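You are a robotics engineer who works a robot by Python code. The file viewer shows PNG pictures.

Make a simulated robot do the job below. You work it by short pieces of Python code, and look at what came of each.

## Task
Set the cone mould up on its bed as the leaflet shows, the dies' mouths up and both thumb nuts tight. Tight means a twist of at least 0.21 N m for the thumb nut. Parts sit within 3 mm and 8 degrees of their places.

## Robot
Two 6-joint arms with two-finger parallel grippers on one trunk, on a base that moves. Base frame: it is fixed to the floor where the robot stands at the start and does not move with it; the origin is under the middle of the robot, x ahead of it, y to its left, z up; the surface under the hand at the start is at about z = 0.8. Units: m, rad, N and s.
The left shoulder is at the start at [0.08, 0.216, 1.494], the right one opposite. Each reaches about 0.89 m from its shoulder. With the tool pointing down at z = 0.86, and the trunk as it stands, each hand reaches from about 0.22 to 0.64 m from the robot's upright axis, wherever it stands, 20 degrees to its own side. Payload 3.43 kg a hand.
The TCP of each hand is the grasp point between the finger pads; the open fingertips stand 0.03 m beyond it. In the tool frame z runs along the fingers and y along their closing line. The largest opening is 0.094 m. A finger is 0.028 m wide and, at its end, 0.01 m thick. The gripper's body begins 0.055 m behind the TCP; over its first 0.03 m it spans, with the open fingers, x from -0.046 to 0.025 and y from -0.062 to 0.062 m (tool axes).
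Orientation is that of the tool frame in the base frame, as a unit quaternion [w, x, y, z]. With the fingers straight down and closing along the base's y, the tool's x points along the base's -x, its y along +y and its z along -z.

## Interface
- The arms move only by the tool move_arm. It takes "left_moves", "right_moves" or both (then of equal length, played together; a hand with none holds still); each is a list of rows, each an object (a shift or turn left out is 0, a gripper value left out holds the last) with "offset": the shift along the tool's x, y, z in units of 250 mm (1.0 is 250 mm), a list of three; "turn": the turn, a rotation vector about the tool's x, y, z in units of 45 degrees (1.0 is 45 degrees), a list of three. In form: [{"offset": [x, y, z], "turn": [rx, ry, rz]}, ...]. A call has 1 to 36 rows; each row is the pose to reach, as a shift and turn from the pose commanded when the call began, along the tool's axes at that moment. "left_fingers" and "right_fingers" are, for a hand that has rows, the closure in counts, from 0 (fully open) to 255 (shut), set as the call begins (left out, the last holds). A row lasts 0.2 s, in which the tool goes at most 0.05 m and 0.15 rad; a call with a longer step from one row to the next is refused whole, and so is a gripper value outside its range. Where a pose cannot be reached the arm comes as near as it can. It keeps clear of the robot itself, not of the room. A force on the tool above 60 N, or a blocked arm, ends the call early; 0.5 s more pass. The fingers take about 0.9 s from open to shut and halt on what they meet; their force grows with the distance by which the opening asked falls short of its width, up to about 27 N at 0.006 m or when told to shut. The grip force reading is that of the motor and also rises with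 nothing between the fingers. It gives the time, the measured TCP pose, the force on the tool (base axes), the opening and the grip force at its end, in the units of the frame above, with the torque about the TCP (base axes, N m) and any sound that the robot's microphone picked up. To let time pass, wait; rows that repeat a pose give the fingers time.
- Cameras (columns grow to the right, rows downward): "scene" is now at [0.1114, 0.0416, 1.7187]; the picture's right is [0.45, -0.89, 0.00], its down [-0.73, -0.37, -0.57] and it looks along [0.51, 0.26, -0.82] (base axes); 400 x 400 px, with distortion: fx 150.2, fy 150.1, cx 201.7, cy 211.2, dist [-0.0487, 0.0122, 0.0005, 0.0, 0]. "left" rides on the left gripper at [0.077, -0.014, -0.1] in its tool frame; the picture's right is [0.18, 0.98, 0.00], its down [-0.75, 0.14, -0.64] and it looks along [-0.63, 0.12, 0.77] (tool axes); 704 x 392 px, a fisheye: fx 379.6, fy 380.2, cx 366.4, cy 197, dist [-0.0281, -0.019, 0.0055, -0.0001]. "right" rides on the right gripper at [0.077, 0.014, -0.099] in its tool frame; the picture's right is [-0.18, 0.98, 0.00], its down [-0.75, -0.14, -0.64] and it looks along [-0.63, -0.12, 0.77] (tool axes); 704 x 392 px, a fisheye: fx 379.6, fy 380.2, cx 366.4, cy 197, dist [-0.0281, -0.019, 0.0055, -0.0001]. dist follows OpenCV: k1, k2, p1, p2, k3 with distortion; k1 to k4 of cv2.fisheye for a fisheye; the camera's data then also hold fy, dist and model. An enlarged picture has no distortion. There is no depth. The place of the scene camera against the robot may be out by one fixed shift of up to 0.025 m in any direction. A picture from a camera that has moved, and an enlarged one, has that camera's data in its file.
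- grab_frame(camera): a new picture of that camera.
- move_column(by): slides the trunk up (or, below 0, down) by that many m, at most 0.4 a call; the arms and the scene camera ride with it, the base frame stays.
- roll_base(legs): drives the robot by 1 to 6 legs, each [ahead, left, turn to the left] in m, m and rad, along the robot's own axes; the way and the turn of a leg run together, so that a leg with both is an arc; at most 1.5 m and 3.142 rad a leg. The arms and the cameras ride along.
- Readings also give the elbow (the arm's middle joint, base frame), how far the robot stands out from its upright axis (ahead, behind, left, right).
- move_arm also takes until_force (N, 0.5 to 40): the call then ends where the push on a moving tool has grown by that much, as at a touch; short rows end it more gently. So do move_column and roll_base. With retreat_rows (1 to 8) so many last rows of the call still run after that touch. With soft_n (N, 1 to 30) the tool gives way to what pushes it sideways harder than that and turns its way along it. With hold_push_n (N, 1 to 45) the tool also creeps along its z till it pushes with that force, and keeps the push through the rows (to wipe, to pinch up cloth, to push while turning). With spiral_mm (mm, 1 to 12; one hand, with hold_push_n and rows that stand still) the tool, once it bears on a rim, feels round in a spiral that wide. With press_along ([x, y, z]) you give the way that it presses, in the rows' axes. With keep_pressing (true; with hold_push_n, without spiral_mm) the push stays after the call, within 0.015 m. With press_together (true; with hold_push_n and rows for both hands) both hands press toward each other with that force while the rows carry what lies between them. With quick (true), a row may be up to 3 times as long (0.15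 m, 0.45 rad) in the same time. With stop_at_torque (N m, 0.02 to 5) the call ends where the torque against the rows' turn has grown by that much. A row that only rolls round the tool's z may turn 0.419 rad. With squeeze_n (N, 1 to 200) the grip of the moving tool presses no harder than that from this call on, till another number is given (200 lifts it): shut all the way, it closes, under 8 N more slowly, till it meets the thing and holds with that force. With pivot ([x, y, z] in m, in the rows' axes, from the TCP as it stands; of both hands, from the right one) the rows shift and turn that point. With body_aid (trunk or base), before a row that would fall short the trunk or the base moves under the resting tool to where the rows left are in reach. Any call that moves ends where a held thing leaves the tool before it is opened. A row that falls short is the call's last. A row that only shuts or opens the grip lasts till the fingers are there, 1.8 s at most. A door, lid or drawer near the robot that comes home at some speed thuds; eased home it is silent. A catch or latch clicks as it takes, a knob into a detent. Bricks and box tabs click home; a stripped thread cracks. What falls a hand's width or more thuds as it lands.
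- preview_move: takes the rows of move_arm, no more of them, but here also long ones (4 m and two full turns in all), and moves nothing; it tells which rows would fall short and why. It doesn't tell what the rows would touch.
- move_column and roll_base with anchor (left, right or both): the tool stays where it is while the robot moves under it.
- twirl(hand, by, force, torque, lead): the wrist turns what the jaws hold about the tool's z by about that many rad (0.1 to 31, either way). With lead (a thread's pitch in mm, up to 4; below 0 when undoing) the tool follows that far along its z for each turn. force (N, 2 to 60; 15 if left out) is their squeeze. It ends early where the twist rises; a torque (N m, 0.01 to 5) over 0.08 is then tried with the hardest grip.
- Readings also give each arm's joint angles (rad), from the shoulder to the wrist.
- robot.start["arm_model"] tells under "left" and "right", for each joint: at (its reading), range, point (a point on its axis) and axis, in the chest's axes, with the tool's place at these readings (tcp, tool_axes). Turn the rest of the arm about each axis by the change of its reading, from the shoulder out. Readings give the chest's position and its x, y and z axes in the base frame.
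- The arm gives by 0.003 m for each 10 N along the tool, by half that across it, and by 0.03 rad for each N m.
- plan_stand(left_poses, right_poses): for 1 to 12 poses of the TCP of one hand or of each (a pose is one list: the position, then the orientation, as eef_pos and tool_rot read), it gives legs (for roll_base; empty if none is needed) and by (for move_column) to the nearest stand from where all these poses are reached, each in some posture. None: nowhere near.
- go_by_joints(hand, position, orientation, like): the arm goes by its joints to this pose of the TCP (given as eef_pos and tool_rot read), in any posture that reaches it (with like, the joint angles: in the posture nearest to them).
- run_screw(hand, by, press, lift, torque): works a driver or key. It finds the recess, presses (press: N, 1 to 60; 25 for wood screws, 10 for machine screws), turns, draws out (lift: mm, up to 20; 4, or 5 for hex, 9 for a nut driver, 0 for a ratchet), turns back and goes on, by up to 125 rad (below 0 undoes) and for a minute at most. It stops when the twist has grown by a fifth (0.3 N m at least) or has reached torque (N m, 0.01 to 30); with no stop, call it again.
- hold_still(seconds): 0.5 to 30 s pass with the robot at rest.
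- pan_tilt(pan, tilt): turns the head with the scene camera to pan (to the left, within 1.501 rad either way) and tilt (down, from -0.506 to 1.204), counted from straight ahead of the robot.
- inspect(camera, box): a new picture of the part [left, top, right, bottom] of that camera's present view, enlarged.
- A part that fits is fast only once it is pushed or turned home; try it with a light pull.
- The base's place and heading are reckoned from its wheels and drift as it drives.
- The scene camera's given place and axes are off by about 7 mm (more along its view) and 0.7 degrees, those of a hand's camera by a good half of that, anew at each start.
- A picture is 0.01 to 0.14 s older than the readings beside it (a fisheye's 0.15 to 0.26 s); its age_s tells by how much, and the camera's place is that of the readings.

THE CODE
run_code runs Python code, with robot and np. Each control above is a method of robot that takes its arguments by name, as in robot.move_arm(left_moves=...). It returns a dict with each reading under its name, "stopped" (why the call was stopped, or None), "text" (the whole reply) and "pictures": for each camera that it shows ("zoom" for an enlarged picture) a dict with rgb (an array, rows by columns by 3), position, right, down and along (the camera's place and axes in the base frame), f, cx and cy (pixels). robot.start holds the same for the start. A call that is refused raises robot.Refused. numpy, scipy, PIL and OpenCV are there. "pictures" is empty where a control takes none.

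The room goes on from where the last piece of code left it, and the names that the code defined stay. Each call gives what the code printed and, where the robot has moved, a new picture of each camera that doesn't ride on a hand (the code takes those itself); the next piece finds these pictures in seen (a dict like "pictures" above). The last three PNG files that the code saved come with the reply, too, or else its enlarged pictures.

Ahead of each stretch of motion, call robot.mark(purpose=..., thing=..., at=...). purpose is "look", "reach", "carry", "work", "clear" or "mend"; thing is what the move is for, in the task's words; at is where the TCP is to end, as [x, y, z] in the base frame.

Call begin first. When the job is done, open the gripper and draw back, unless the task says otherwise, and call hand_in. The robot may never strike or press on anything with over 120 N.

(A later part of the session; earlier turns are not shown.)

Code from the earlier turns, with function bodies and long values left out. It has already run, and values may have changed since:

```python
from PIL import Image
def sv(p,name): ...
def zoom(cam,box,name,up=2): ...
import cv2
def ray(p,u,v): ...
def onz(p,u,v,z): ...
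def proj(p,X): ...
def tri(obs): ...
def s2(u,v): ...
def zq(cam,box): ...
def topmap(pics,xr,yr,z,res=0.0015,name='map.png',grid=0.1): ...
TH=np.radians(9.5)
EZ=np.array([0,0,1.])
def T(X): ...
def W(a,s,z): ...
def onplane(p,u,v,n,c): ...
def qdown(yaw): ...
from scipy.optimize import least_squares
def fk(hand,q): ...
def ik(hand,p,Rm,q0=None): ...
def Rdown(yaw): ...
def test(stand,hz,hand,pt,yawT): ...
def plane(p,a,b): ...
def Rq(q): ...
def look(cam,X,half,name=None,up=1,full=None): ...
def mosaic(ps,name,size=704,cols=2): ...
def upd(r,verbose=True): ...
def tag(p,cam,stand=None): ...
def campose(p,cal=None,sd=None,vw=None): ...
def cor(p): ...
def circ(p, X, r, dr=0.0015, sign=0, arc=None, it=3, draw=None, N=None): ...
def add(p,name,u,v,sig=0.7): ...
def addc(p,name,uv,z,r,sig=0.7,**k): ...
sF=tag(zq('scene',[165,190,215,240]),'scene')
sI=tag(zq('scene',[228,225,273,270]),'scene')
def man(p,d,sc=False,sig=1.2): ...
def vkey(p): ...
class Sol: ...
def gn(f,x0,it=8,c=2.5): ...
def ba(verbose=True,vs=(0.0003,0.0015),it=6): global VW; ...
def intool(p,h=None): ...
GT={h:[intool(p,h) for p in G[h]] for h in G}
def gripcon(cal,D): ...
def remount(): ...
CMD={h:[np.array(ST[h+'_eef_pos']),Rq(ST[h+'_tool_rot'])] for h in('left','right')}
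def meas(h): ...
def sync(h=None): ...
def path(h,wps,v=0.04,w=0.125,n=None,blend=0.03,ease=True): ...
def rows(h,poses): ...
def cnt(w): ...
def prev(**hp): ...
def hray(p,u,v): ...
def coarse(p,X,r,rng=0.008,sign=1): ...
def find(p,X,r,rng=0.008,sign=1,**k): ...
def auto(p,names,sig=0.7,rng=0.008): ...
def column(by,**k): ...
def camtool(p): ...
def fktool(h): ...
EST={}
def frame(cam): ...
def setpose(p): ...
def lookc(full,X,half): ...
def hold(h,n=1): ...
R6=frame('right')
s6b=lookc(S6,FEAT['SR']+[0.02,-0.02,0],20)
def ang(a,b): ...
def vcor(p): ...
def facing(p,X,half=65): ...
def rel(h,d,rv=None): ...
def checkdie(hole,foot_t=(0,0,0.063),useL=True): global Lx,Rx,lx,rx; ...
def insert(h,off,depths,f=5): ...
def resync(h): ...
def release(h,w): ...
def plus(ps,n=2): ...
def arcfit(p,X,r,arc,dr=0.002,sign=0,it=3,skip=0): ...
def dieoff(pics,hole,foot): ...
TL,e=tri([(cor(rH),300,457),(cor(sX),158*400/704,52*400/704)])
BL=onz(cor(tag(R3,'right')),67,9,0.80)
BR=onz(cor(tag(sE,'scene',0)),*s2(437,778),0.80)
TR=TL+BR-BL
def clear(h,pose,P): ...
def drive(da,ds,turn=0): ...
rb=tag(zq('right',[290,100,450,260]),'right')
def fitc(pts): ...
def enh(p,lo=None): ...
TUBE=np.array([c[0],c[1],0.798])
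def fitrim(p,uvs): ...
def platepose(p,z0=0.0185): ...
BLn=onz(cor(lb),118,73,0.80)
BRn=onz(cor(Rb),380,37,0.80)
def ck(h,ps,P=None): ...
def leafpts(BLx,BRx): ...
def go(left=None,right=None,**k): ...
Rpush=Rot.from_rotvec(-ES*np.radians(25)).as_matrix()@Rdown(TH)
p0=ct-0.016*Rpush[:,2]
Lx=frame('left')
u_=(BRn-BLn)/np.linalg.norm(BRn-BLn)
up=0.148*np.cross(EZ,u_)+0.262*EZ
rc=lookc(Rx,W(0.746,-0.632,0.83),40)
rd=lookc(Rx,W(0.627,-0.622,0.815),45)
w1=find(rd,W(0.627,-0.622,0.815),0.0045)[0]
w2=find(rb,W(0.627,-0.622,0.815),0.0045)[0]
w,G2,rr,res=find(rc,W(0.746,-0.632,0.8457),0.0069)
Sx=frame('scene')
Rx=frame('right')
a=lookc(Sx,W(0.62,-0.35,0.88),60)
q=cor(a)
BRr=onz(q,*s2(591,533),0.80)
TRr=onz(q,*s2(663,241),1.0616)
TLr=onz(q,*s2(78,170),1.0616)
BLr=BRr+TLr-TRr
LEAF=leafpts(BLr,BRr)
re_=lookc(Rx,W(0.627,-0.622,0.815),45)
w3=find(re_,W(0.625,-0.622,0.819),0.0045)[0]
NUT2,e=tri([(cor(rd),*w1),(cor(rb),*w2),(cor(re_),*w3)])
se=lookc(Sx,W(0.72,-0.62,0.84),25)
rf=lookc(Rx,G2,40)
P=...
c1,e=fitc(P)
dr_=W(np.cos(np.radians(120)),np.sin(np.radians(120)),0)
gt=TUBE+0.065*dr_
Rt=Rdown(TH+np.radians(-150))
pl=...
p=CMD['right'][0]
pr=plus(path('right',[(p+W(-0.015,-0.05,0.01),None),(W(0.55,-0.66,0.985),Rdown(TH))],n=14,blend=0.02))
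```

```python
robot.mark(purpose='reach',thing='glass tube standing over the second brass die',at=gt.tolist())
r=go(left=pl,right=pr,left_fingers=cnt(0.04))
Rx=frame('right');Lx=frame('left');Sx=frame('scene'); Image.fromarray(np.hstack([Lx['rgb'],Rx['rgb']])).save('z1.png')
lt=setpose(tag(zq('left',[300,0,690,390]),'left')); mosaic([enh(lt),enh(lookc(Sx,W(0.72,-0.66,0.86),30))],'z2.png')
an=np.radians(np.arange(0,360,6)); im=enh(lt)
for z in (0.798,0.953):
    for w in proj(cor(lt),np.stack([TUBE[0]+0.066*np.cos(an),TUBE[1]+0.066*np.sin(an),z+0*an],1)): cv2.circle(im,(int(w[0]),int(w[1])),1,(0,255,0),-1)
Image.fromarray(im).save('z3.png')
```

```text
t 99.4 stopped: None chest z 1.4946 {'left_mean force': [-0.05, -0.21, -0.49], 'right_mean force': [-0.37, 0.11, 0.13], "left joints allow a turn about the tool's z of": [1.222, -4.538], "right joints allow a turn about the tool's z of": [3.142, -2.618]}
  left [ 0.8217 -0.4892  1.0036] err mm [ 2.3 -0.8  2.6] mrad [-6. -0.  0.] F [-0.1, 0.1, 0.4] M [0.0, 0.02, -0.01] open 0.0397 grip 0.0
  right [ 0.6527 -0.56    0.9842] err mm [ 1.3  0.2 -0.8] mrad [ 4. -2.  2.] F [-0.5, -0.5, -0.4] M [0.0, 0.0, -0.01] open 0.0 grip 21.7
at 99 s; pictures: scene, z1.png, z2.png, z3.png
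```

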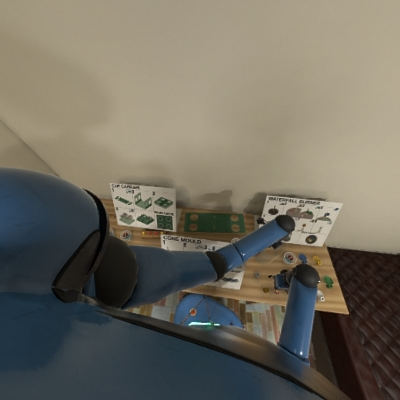

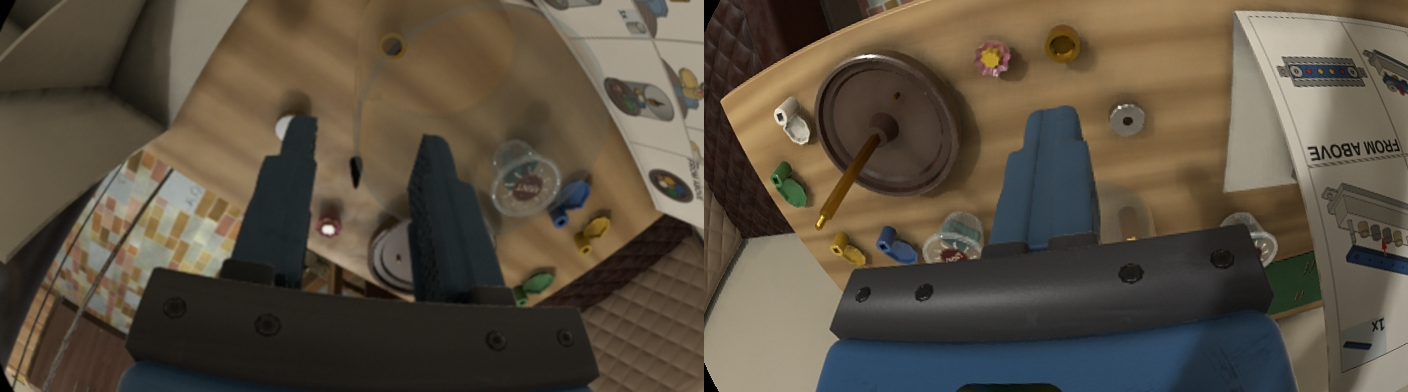

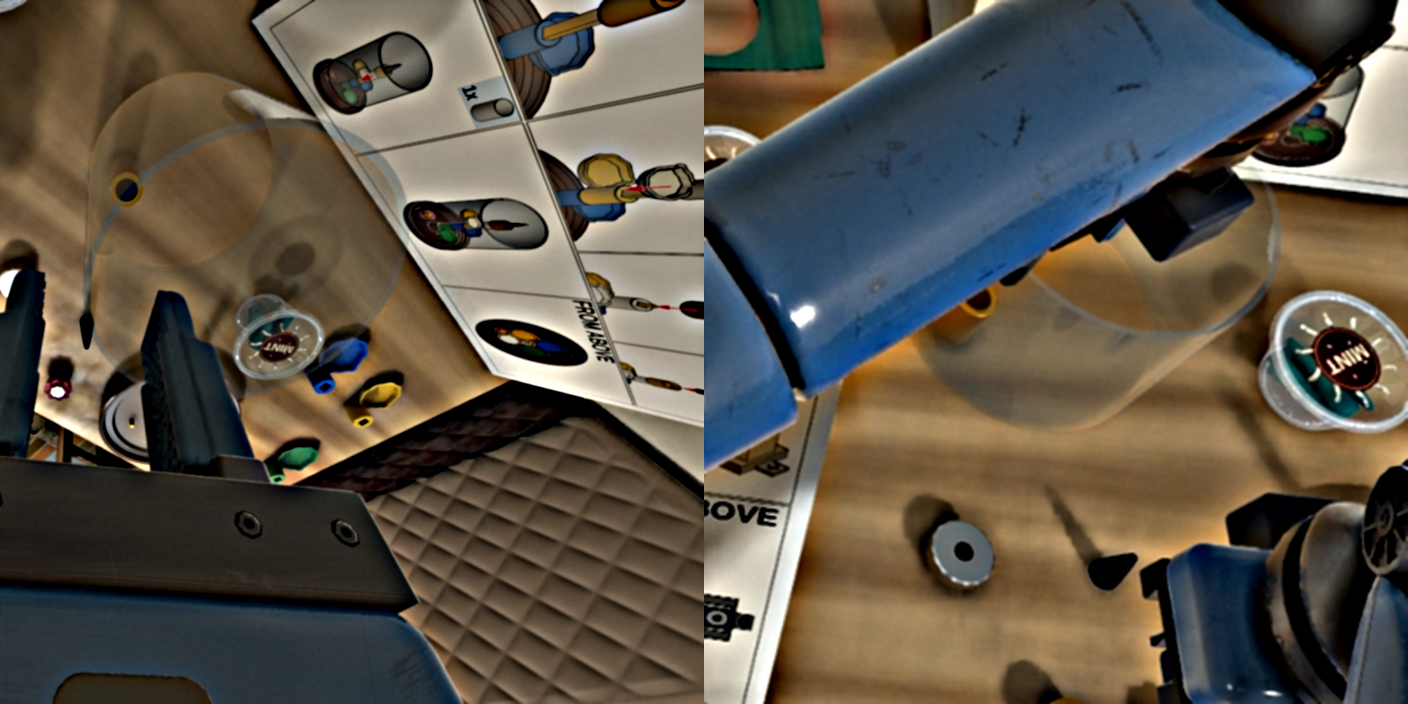

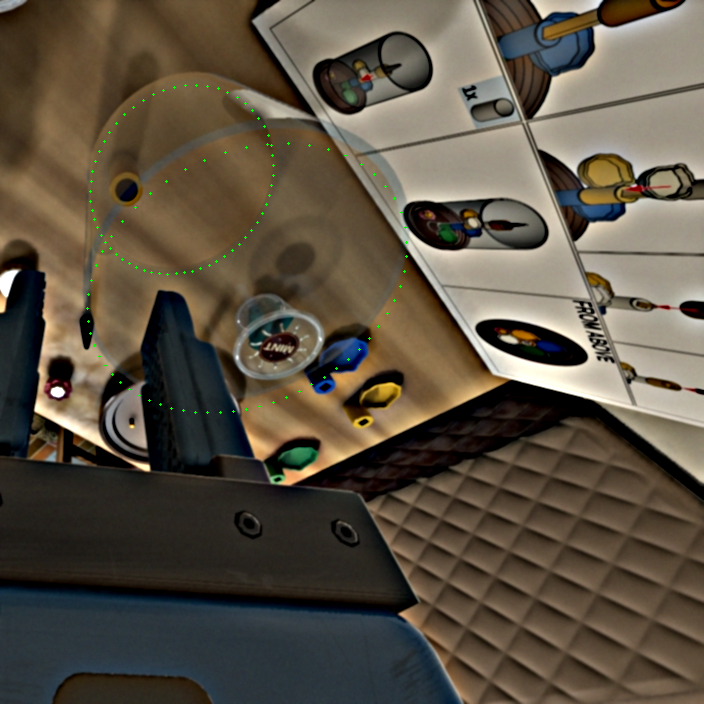

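```python
q=cor(lt); Pb=np.array([onz(q,*uv,0.798) for uv in [(88,165),(110,115),(150,82),(195,72),(240,88),(272,150),(255,215),(205,258),(150,266)]]); cb,e=fitc(Pb); print(cb,e)
rimuv=[(87,280),(100,225),(170,152),(240,125),(300,121),(370,148),(402,210),(392,285),(100,355),(122,380)]
def f(x):
    P=np.array([onz(q,*uv,x[0]) for uv in rimuv]); return np.linalg.norm(P[:,:2]-cb[:2],axis=1)-(cb[2]-0.0013)
s=least_squares(f,[0.953]); print(s.x,s.fun); zr=s.x[0]; cr,e=fitc(np.array([onz(q,*uv,zr) for uv in rimuv])); print(cr,e)
lg=lookc(Lx,G2,30); print('die',T(find(lg,G2,0.0069)[1]))
rn=lookc(Rx,W(0.627,-0.622,0.815),35); sn=lookc(Sx,W(0.627,-0.622,0.815),15); wn=find(rn,W(0.627,-0.622,0.816),0.0045); ws=find(sn,W(0.627,-0.622,0.816),0.0045)
NUT2,e=tri([(cor(rn),*wn[0]),(cor(re_),*w3)]); print('nut2',T(NUT2),e,wn[2],T(ws[1]))
TUBE=np.r_[cr[:2],0.798]; gt=TUBE+(cr[2]-0.0005)*dr_; gt[2]=zr-0.002
CMD['left']=list(EST['left']); print(gt-CMD['left'][0])
assert np.linalg.norm((gt-CMD['left'][0])[:2])<0.015 and 0.94<zr<0.965
r=go(left=plus(path('left',[(gt+[0,0,0.035],Rt),(gt,Rt)],v=0.02,blend=0.01),1))
r=go(left=hold('left',6),left_fingers=255,gain=0.1)
```

```text
[ 0.8629 -0.5317  0.066 ] 0.0006440927864982821
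[0.9531] [-0.001   0.0014  0.0019  0.0014  0.0015  0.0015 -0.0001 -0.0004  0.0008
  0.0019]
[ 0.8629 -0.5309  0.0653] 0.002148455613333475
die [ 0.7458 -0.6287  0.8457]
nut2 [ 0.6301 -0.6197  0.8124] [0.001, 0.001] 0.004336394131226973 [ 0.628  -0.6193  0.816 ]
[ 0.      0.0075 -0.0518]
t 100.6 stopped: None chest z 1.4946 {"left joints allow a turn about the tool's z of": [1.222, -4.538]}
  left [ 0.8189 -0.4817  0.9509] err mm [-2.7 -0.8 -0.2] mrad [ 1.  4. -2.] F [-1.2, 0.8, -0.6] M [-0.01, 0.02, -0.01] open 0.0397 grip 0.2
t 102.6 stopped: None chest z 1.4944 {'left_mean force': [4.14, -5.02, -0.2], 'right_mean force': [-0.03, -0.03, -0.11], "left joints allow a turn about the tool's z of": [1.222, -4.538]}
  left [ 0.8208 -0.4863  0.9512] err mm [ 0.  -5.2  0.1] mrad [-2. -2.  5.] F [5.9, -7.7, 0.7] M [0.02, -0.02, 0.28] open 0.0079 grip 26.9
at 103 s; pictures: scene, 311_zoom.png, 312_zoom.png, 313_zoom.png
```

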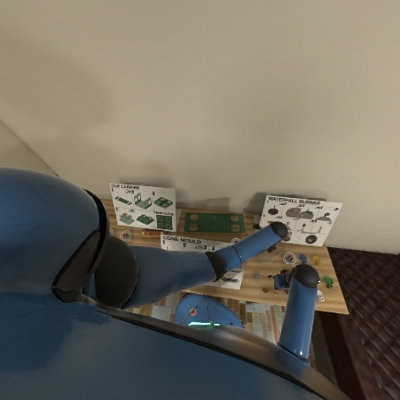

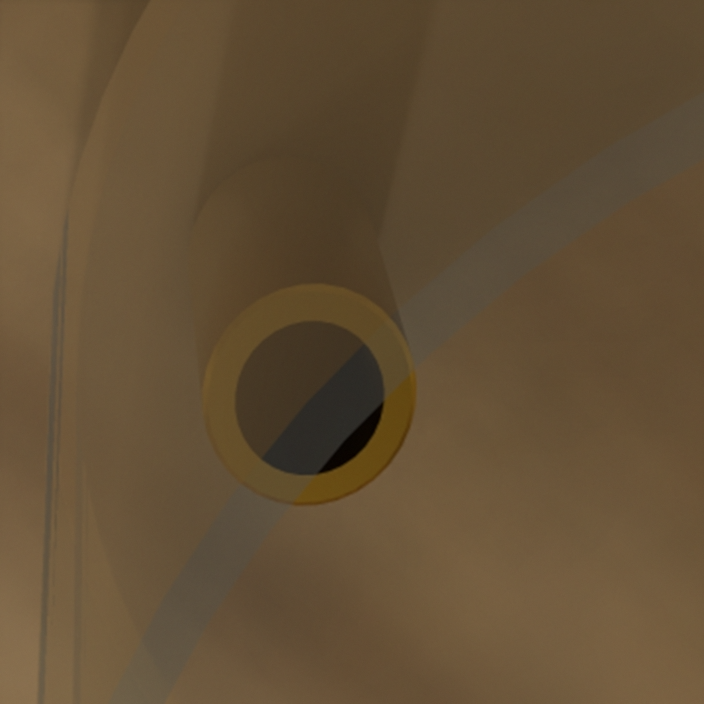

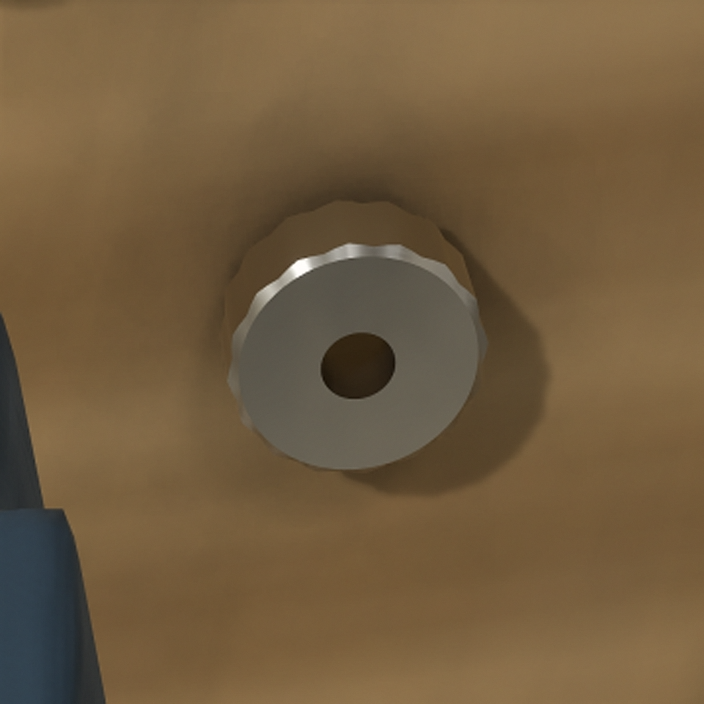

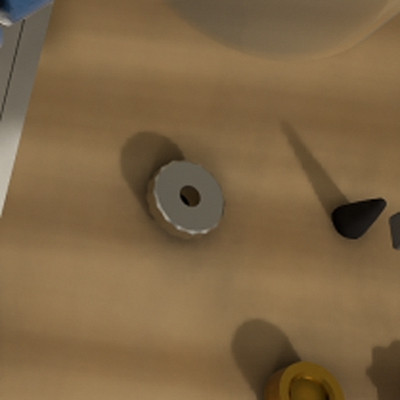

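```python
print(r['text'])
Rx=frame('right');Lx=frame('left');Sx=frame('scene'); print(EST['left'][0],gt)
lt2=setpose(tag(zq('left',[300,0,690,390]),'left')); im=enh(lt2)
for z in (0.798,0.953):
    for w in proj(cor(lt2),np.stack([TUBE[0]+0.066*np.cos(an),TUBE[1]+0.066*np.sin(an),z+0*an],1)): cv2.circle(im,(int(w[0]),int(w[1])),1,(0,255,0),-1)
mosaic([im,zq('left',[270,20,470,220]),zq('right',[370,170,470,270]),enh(lookc(Sx,W(0.72,-0.66,0.86),30))],'z1.png')
```

```text
t: 102.6
left_eef_pos: [0.8208, -0.4863, 0.9512]
left_tool_rot: [0.001, 0.94, 0.34, 0.0]
left_contact_force: [5.9, -7.7, 0.7]
left_mean force: [4.14, -5.02, -0.2]
left_torque: [0.02, -0.02, 0.28]
left_opening: 0.0079
left_grip_force: 26.9
left_joint angles: [-0.604, 0.475, 0.0, 1.108, 0.0, -1.58, -1.644]
left_elbow: [0.5973, -0.2554, 1.189]
right_eef_pos: [0.6531, -0.561, 0.9842]
right_tool_rot: [0.001, -0.084, 0.996, 0.003]
right_contact_force: [0.9, -0.1, -0.2]
right_mean force: [-0.03, -0.03, -0.11]
right_torque: [0.0, -0.02, 0.02]
right_opening: 0.0
right_grip_force: 21.2
right_joint angles: [-0.105, -0.209, 0.0, 2.075, 0.003, -1.864, -0.26]
right_elbow: [0.3367, -0.5311, 1.1356]
left joints allow a turn about the tool's z of: [1.222, -4.538]
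trunk travel left (down, up): [-0.826, 0.014]
robot x, y, heading: [0.339, -0.3067, -0.198]
stands out: [0.565, 0.377, 0.355, 0.37]
chest position: [0.3406, -0.3095, 1.4944]
chest axes: [[0.9805, -0.1966, -0.0015], [0.1966, 0.9805, 0.0011], [0.0013, -0.0014, 1.0]]
head pan, tilt: [0.473, 0.962]
[ 0.8211 -0.4846  0.9511] [ 0.8216 -0.4809  0.9511]
at 103 s; pictures: z1.png
```

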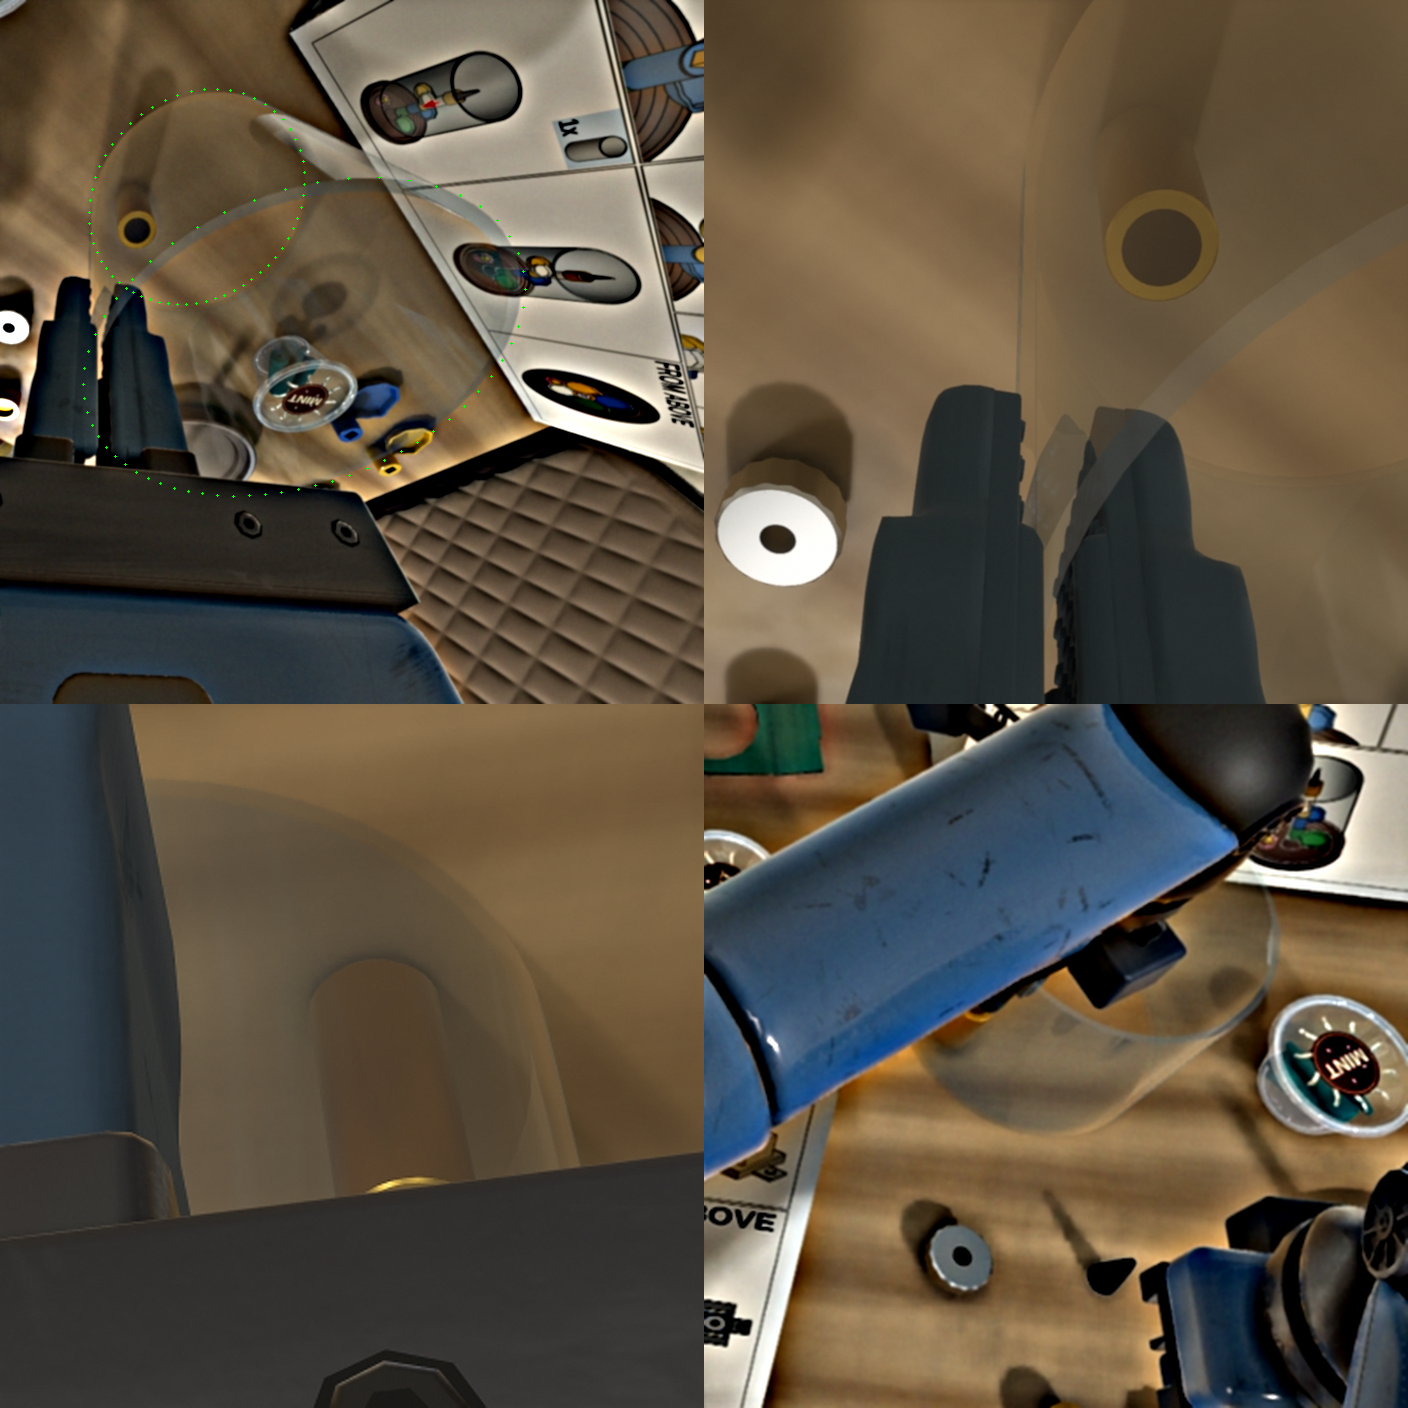

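```python
robot.mark(purpose='carry',thing='glass tube, lifted off the second brass die',at=W(0.828,-0.445,1.038).tolist())
CMD['left']=list(EST['left'])
r=go(left=[rel('left',-0.002*dr_+[0,0,d*1e-3]) for d in (0.5,1.5,3,4.5,6,8,10,12)],until_force=12)
Rx=frame('right');Lx=frame('left');Sx=frame('scene'); print(EST['left'][0],gt)
mosaic([zq('right',[370,170,470,270]),zq('left',[270,20,470,220])],'z1.png')
```

```text
t 104.5 stopped: stopped in row 7 (left hand): the force on the tool changed by as much as was asked; the commanded pose now lies on the row's line, as far along as the tool got chest z 1.4945 {"left joints allow a turn about the tool's z of": [1.222, -4.538], 'stopped in row 7 (left hand)': "the force on the tool changed by as much as was asked; the commanded pose now lies on the row's line, as far along as the tool got"}
  left [ 0.8208 -0.4863  0.9512] err mm [ -1.5  -0.2 -11.9] mrad [0. 3. 1.] F [2.1, -3.9, -0.4] M [0.01, -0.07, 0.18] open 0.0075 grip 27.0
[ 0.8209 -0.4847  0.9511] [ 0.8216 -0.4809  0.9511]
at 104 s; pictures: scene, z1.png
```

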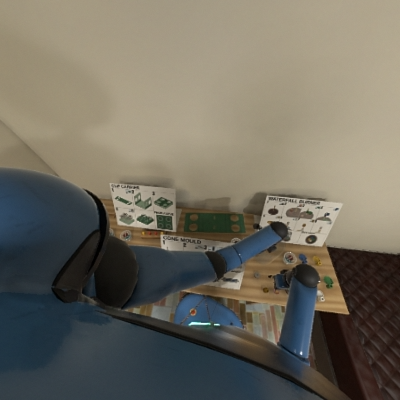

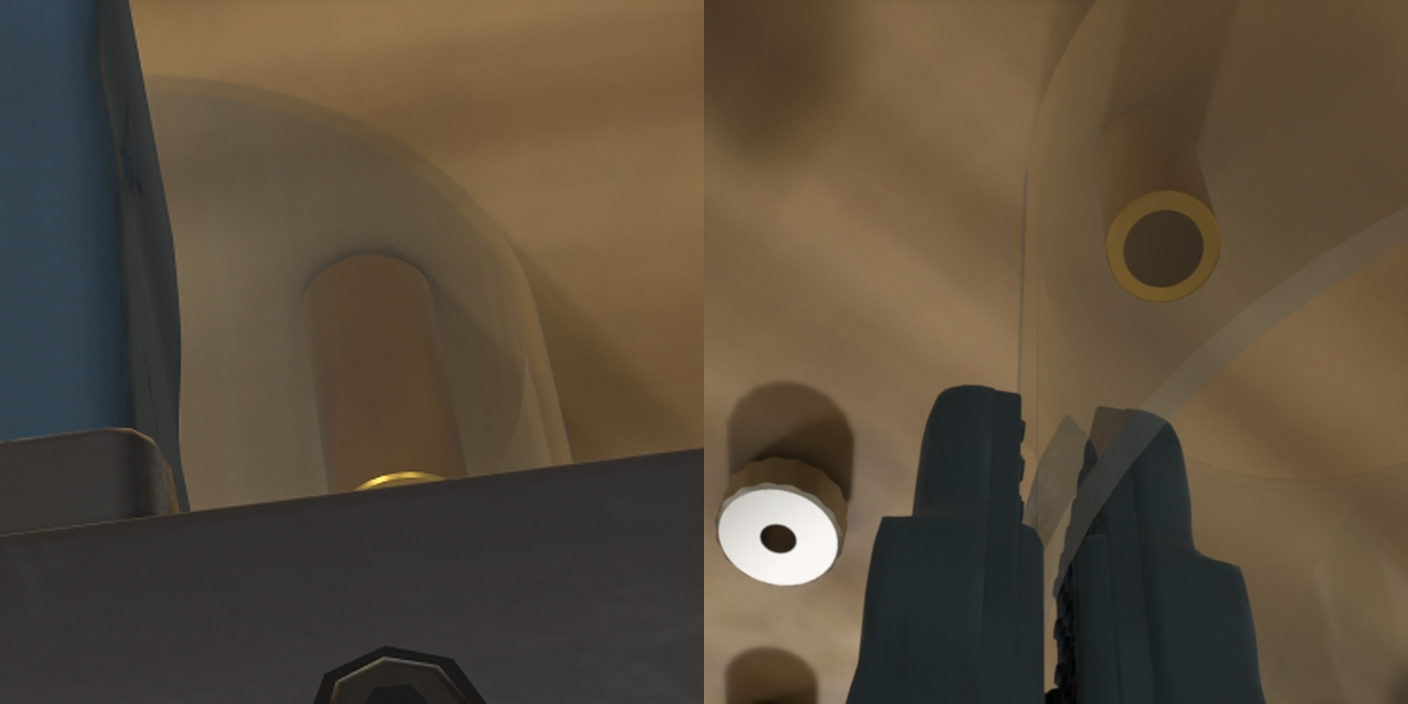

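```python
t,R=EST['right']; g1=lookc(Sx,t+R@[0,0,-0.08],26); g1['gt']=(t,R)
t,R=EST['left']; g2=lookc(Sx,t+R@[0,0,-0.08],26); g2['gt']=(t,R)
def br(p,g=0.55): return np.clip(255*(p['rgb']/255.)**g,0,255).astype(np.uint8)
mosaic([br(g1),br(g2)],'z1.png',800); mosaic([br(se),br(sI)],'z2.png',800); mosaic([br(s6b),br(sF)],'z3.png',800)
```

```text
at 104 s; pictures: z1.png, z2.png, z3.png
```

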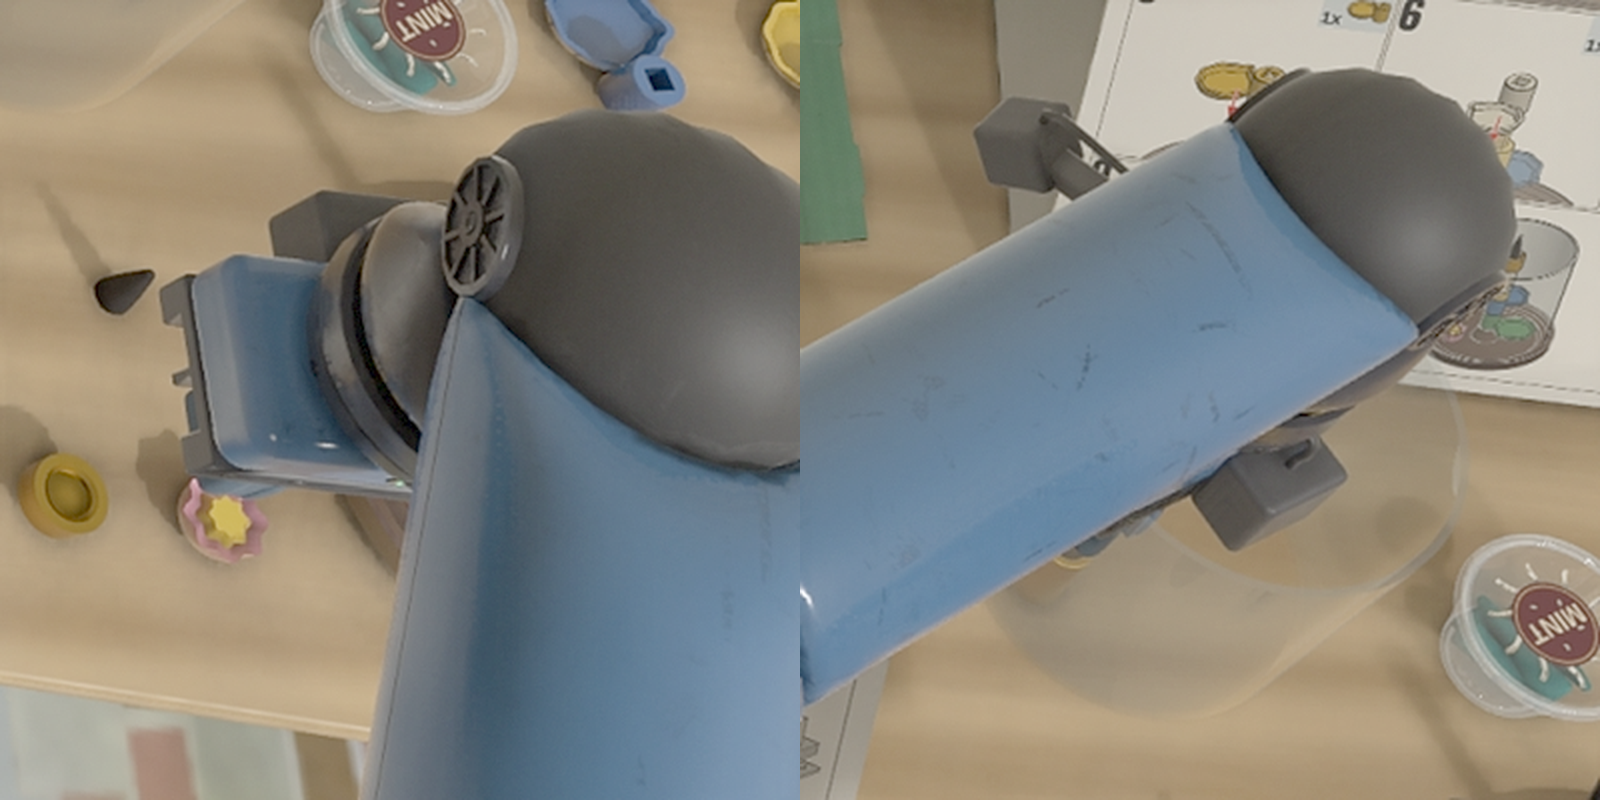

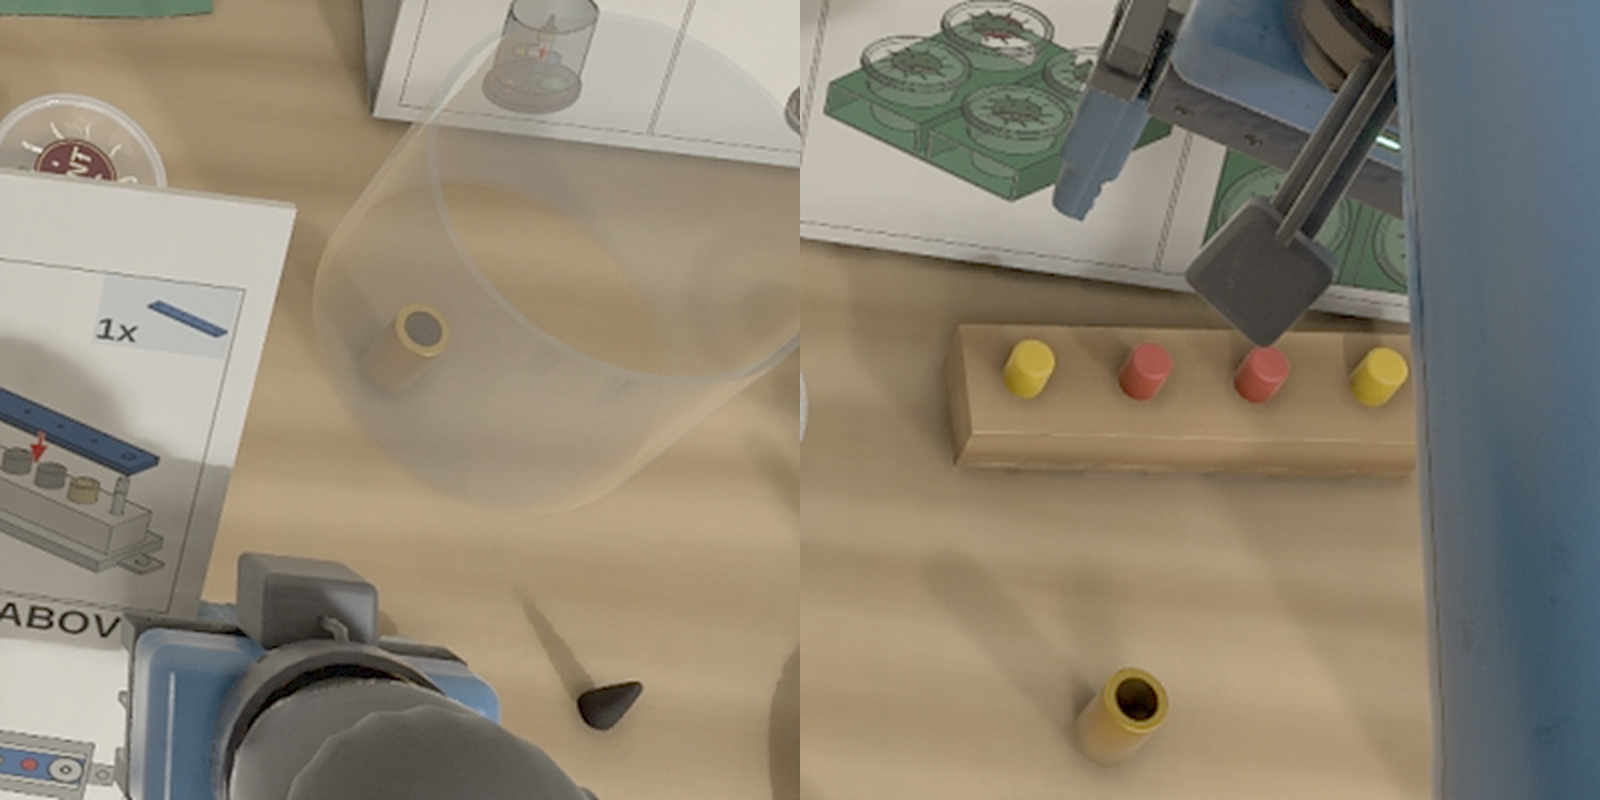

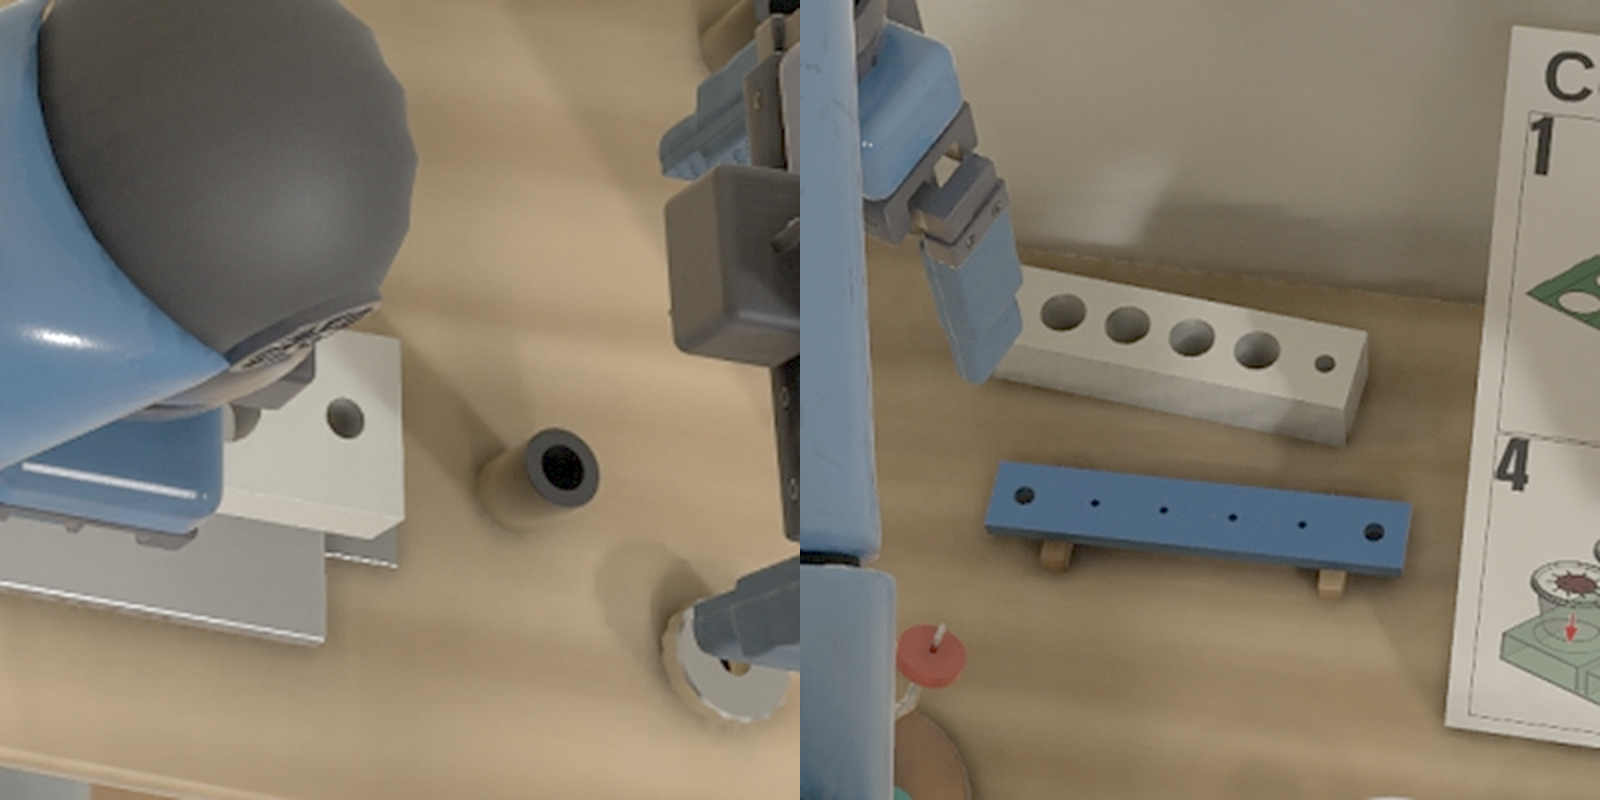

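```python
def ontool(p,gt_,uv,ax,val):
    t,R=gt_; o,d=ray(cor(p),*uv); o=R.T@(o-t); d=R.T@d; return o+d*(val-o[ax])/d[ax]
for uv in [(465,522),(548,478),(432,550),(510,510)]: print('L box',ontool(g2,g2['gt'],s2(*uv),0,-0.046))
for uv in [(325,190),(270,217),(440,203)]: print('R box',ontool(g1,g1['gt'],s2(*uv),0,-0.046))
for uv in [(715,168),(735,362),(665,200),(675,345)]: print('R box b',ontool(s6b,R6['tool'],s2(*uv),0,-0.046))
for uv in [(252,580),(377,588),(242,553),(350,558)]: print('R box c',ontool(se,re_['tool'],s2(*uv),0,-0.046))
for uv in [(160,290),(186,472),(195,275),(225,470),(235,256),(290,478)]: print('R side',ontool(g1,g1['gt'],s2(*uv),1,0.046))
I3=(np.zeros(3),np.eye(3))
for p_,uvs in ((GT['right'][0],[(180,200),(10,610)]),(GT['right'][1],[(660,130),(700,581)]),(GT['left'][0],[(132,102),(10,535)]),(GT['left'][1],[(530,190),(660,620)])):
    print([ontool(p_,I3,uv,0,0.025) for uv in uvs])
print([ontool(intool(Rx),I3,uv,0,0.026) for uv in [(120,345),(108,390),(565,312),(588,385),(127,333),(568,305)]])
```

```text
L box [-0.046  -0.0193 -0.0983]
L box [-0.046   0.0092 -0.1035]
L box [-0.046  -0.0218 -0.0766]
L box [-0.046   0.0069 -0.0789]
R box [-0.046   0.0155 -0.0975]
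R box [-0.046   0.0169 -0.0653]
R box [-0.046  -0.015  -0.0971]
R box b [-0.046  -0.0156 -0.0911]
R box b [-0.046   0.0226 -0.0932]
R box b [-0.046  -0.0164 -0.0602]
R box b [-0.046   0.0131 -0.0599]
R box c [-0.046   0.0221 -0.103 ]
R box c [-0.046  -0.0145 -0.0942]
R box c [-0.046   0.0147 -0.0603]
R box c [-0.046  -0.0199 -0.0484]
R side [-0.0257  0.046  -0.0527]
R side [ 0.021   0.046  -0.0517]
R side [-0.0248  0.046  -0.0776]
R side [ 0.0237  0.046  -0.0768]
R side [-0.0242  0.046  -0.1042]
R side [ 0.03    0.046  -0.1137]
[array([ 0.025 , -0.0452, -0.0554]), array([ 0.025 , -0.041 , -0.0765])]
[array([ 0.025 ,  0.0458, -0.0555]), array([ 0.025 ,  0.0399, -0.0754])]
[array([ 0.025 , -0.0458, -0.0555]), array([ 0.025 , -0.0411, -0.0752])]
[array([ 0.025 ,  0.0456, -0.0552]), array([ 0.025 ,  0.0404, -0.0753])]
[array([ 0.026 , -0.0443, -0.0785]), array([ 0.026 , -0.0435, -0.09  ]), array([ 0.026 ,  0.0435, -0.0773]), array([ 0.026 ,  0.0437, -0.0911]), array([ 0.026 , -0.0433, -0.0752]), array([ 0.026 ,  0.0445, -0.0761])]
at 104 s; pictures: none, as the robot has not moved
```

```python
def boxpts(lo,hi,n=14):
    g=[np.linspace(a,b,n) for a,b in zip(lo,hi)]; P=[]
    for ax in range(3):
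        o=[i for i in range(3) if i!=ax]
        for u in (lo[o[0]],hi[o[0]]):
            for v in (lo[o[1]],hi[o[1]]):
                Q=np.zeros((n,3)); Q[:,ax]=g[ax];Q[:,o[0]]=u;Q[:,o[1]]=v;P.append(Q)
    return np.vstack(P)
def gripparts(op):
    a=np.radians(np.arange(0,360,15))
    return dict(rail=boxpts((-.025,-.046,-.077),(.025,.046,-.055)),house=boxpts((-.026,-.046,-.11),(.026,.046,-.077)),motor=boxpts((-.046,-.017,-.10),(-.025,.017,-.06)),
      flange=np.vstack([np.stack([0.04*np.cos(a),0.04*np.sin(a),z+0*a],1) for z in (-.108,-.12,-.14)]),tips=boxpts((-.014,-op/2-.0105,0),(.014,op/2+.0105,.03)),fing=boxpts((-.016,-op/2-.017,-.055),(.016,op/2+.017,.008)),cam=boxpts((.06,-.008,-.13),(.105,.036,-.085)))
def tubeclear(pose,C,op=0.034,zr=0.954):
    t,R=pose; out={}
    for k,P in gripparts(op).items():
        Q=t+P@R.T; rr=np.linalg.norm(Q[:,:2]-C[:2],axis=1); out[k]=round(1e3*np.hypot(np.maximum(0,np.maximum(0.060-rr,rr-0.067)),np.maximum(0,Q[:,2]-zr)).min(),1)
    return out
def diepose(C,D,th,xp=0.010,L=0.010):
    u=np.r_[(D-C)[:2],0]; u/=np.linalg.norm(u); th=np.radians(th); x=np.cos(th)*u+np.sin(th)*EZ; z=np.sin(th)*u-np.cos(th)*EZ; R=np.array([x,np.cross(z,x),z]).T
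    return D-xp*x-(0.03-L*np.cos(th))*z,R
TUBE=np.array([0.8629,-0.5315,0.798]); G2=W(0.7458,-0.6287,0.8457)
for xp,L in ((0.010,0.010),(0.008,0.011),(0.006,0.011)):
  for th in (15,17.5,20,22): print(xp,L,th,{k:float(v) for k,v in tubeclear(diepose(TUBE,G2,th,xp,L),TUBE).items()})
TUBEP=np.array([[TUBE[0]+0.067*np.cos(a),TUBE[1]+0.067*np.sin(a),z] for a in an for z in np.linspace(0.8,0.954,20)])
NUT2=W(0.6285,-0.6197,0.815); gn_=np.r_[NUT2[:2],0.833]
CMD['left']=list(EST['left']);CMD['right']=list(EST['right']); p=CMD['left'][0]
pr=plus(path('right',[(W(0.66,-0.80,1.02),Rdown(TH-0.6))],n=8),0)
pl1=path('left',[(p+[0,0,0.055],Rt)],n=8)
sv_=CMD['left']; CMD['left']=list(pl1[-1])
pl=plus(path('left',[(np.r_[gn_[:2],1.0],Rt),(gn_+[0,0,0.035],Rt)],v=0.03,blend=0.03)); CMD['left']=sv_
for x in pl: print(T(x[0]),clear('left',x,LEAF)[0].round(3),clear('left',x,TUBEP)[0].round(3))
print(ck('left',pl1+pl+[(gn_,Rt)]),ck('right',pr))
```

```text
0.01 0.01 15 {'rail': 1.1, 'house': 3.9, 'motor': 13.3, 'flange': 20.5, 'tips': 4.5, 'fing': 4.1, 'cam': 6.4}
0.01 0.01 17.5 {'rail': 3.2, 'house': 5.0, 'motor': 9.2, 'flange': 15.5, 'tips': 4.3, 'fing': 4.6, 'cam': 7.3}
0.01 0.01 20 {'rail': 5.1, 'house': 1.7, 'motor': 5.2, 'flange': 9.5, 'tips': 4.0, 'fing': 5.1, 'cam': 8.0}
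0.01 0.01 22 {'rail': 6.5, 'house': 0.0, 'motor': 2.1, 'flange': 4.4, 'tips': 3.8, 'fing': 5.5, 'cam': 8.5}
0.008 0.011 15 {'rail': 0.0, 'house': 2.7, 'motor': 15.4, 'flange': 22.1, 'tips': 2.6, 'fing': 2.3, 'cam': 6.0}
0.008 0.011 17.5 {'rail': 1.8, 'house': 5.1, 'motor': 11.3, 'flange': 17.4, 'tips': 2.4, 'fing': 2.8, 'cam': 7.0}
0.008 0.011 20 {'rail': 3.8, 'house': 3.0, 'motor': 7.3, 'flange': 11.0, 'tips': 2.1, 'fing': 3.3, 'cam': 7.8}
0.008 0.011 22 {'rail': 5.3, 'house': 0.1, 'motor': 4.2, 'flange': 5.9, 'tips': 1.9, 'fing': 3.8, 'cam': 8.3}
0.006 0.011 15 {'rail': 0.0, 'house': 1.5, 'motor': 17.1, 'flange': 23.1, 'tips': 0.9, 'fing': 0.8, 'cam': 6.5}
0.006 0.011 17.5 {'rail': 0.6, 'house': 4.1, 'motor': 13.1, 'flange': 19.3, 'tips': 0.7, 'fing': 1.3, 'cam': 7.6}
0.006 0.011 20 {'rail': 2.7, 'house': 4.1, 'motor': 9.1, 'flange': 13.0, 'tips': 0.4, 'fing': 1.8, 'cam': 8.5}
0.006 0.011 22 {'rail': 4.3, 'house': 1.3, 'motor': 6.0, 'flange': 7.9, 'tips': 0.3, 'fing': 2.3, 'cam': 9.1}
[ 0.7223 -0.614   1.0057] [0.04  0.089 0.05  0.075 0.098] [0.107 0.182 0.022 0.132 0.21 ]
[ 0.7005 -0.6153  1.0044] [0.035 0.083 0.049 0.058 0.1  ] [0.105 0.18  0.02  0.13  0.21 ]
[ 0.6714 -0.6171  1.0026] [0.041 0.081 0.051 0.039 0.106] [0.104 0.179 0.019 0.128 0.21 ]
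[ 0.6446 -0.6187  0.9988] [0.055 0.085 0.054 0.028 0.113] [0.1   0.175 0.025 0.127 0.211]
[ 0.6303 -0.6196  0.983 ] [0.059 0.082 0.055 0.017 0.11 ] [0.086 0.16  0.034 0.114 0.199]
[ 0.6285 -0.6197  0.9556] [0.052 0.069 0.055 0.007 0.094] [0.06  0.133 0.036 0.089 0.174]
[ 0.6285 -0.6197  0.9264] [0.044 0.059 0.055 0.008 0.078] [0.035 0.104 0.036 0.064 0.147]
[ 0.6285 -0.6197  0.8972] [0.041 0.05  0.055 0.013 0.066] [0.021 0.076 0.036 0.042 0.121]
[ 0.6285 -0.6197  0.8753] [0.041 0.045 0.055 0.019 0.058] [0.021 0.055 0.036 0.028 0.101]
[ 0.6285 -0.6197  0.868 ] [0.041 0.044 0.055 0.021 0.056] [0.021 0.048 0.036 0.025 0.095]
[ 0.6285 -0.6197  0.868 ] [0.041 0.044 0.055 0.021 0.056] [0.021 0.048 0.036 0.025 0.095]
[ 0.6285 -0.6197  0.868 ] [0.041 0.044 0.055 0.021 0.056] [0.021 0.048 0.036 0.025 0.095]
left hand would fall short: row 16, 17, 18, 19, 20 (row 16: the arm would meet the other arm; short by 0.026 m and 0.0 rad; another posture of the arm reaches the last pose; with body_aid the robot looks for a place from which the rows are in reach) every row is in reach
at 104 s; pictures: scene
```

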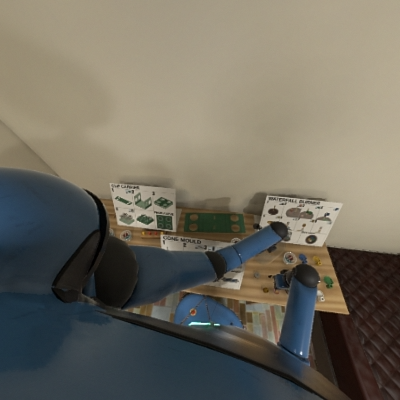

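```python
robot.mark(purpose='clear',thing='glass tube',at=(p+[0,0,0.07]).tolist())
release('left',0.036)
p=CMD['left'][0]; Rn=Rdown(TH+np.radians(-15))
pl=plus(path('left',[(p+[0,0,0.072],Rt),(np.r_[gn_[:2],1.01],Rn),(gn_+[0,0,0.035],Rn)],v=0.035,w=0.135,blend=0.025))
pr=path('right',[(W(0.67,-0.80,1.02),Rdown(TH-0.6))],n=10); pr+=[pr[-1]]*(len(pl)-len(pr))
cl=[(clear('left',x,LEAF)[0].min(),clear('left',x,TUBEP)[0].min()) for x in pl]; print(np.array(cl).T.round(3))
assert np.min(cl[3:])>0.015
robot.mark(purpose='reach',thing='second thumb nut',at=gn_.tolist())
r=go(left=pl,right=pr,left_fingers=cnt(0.05),right_fingers=cnt(0.034))
Lx=frame('left'); t,R=EST['left']; ln=lookc(Lx,NUT2,60); w,X,rr,res=find(ln,NUT2,0.0043); print(R.T@(X-t),rr,res, tri([(cor(ln),*w),(cor(re_),*w3),(cor(rn),*wn[0])])); sv(Lx,'z1.png'); sv(ln,'z2.png')
```

```text
t 106.0 stopped: None chest z 1.4947 {'left_mean force': [0.8, -0.35, -0.77], 'right_mean force': [0.04, 0.03, 0.22], "left joints allow a turn about the tool's z of": [1.222, -4.538]}
  left [ 0.8205 -0.4858  0.9514] err mm [-0.4 -1.1  0.3] mrad [-2.  1. -1.] F [-0.4, -0.1, 1.0] M [0.01, 0.0, 0.0] open 0.0356 grip 0.0
[[0.044 0.044 0.044 0.041 0.039 0.041 0.044 0.036 0.032 0.031 0.035 0.041
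  0.051 0.049 0.046 0.046 0.049 0.054 0.054 0.055 0.057 0.055 0.051 0.046
  0.044 0.043 0.043 0.043]
 [0.    0.001 0.031 0.038 0.038 0.037 0.036 0.036 0.035 0.034 0.033 0.033
  0.032 0.032 0.033 0.037 0.043 0.049 0.056 0.061 0.061 0.059 0.048 0.03
  0.029 0.029 0.029 0.029]]
t 111.8 stopped: None chest z 1.4947 {'left_mean force': [0.32, 0.11, 0.03], 'right_mean force': [-0.11, 0.23, 0.05], "left joints allow a turn about the tool's z of": [3.84, -2.094], "right joints allow a turn about the tool's z of": [2.793, -2.967]}
  left [ 0.7201 -0.5069  0.869 ] err mm [-2.1  0.6  1. ] mrad [  0.   2. -14.] F [-1.2, 0.5, -0.9] M [0.02, 0.03, 0.04] open 0.0496 grip 0.2
  right [ 0.7933 -0.6778  1.0208] err mm [0.5 0.6 0.8] mrad [-5. -3. -1.] F [0.7, 1.0, 0.1] M [0.0, 0.03, 0.02] open 0.034 grip 0.2
[-0.001  -0.0027  0.0539] 0.004341003596317307 0.0004706854377901047 (array([ 0.7231, -0.5073,  0.8126]), [0.0008, 0.0014, 0.0007])
at 112 s; pictures: scene, z1.png, z2.png
```

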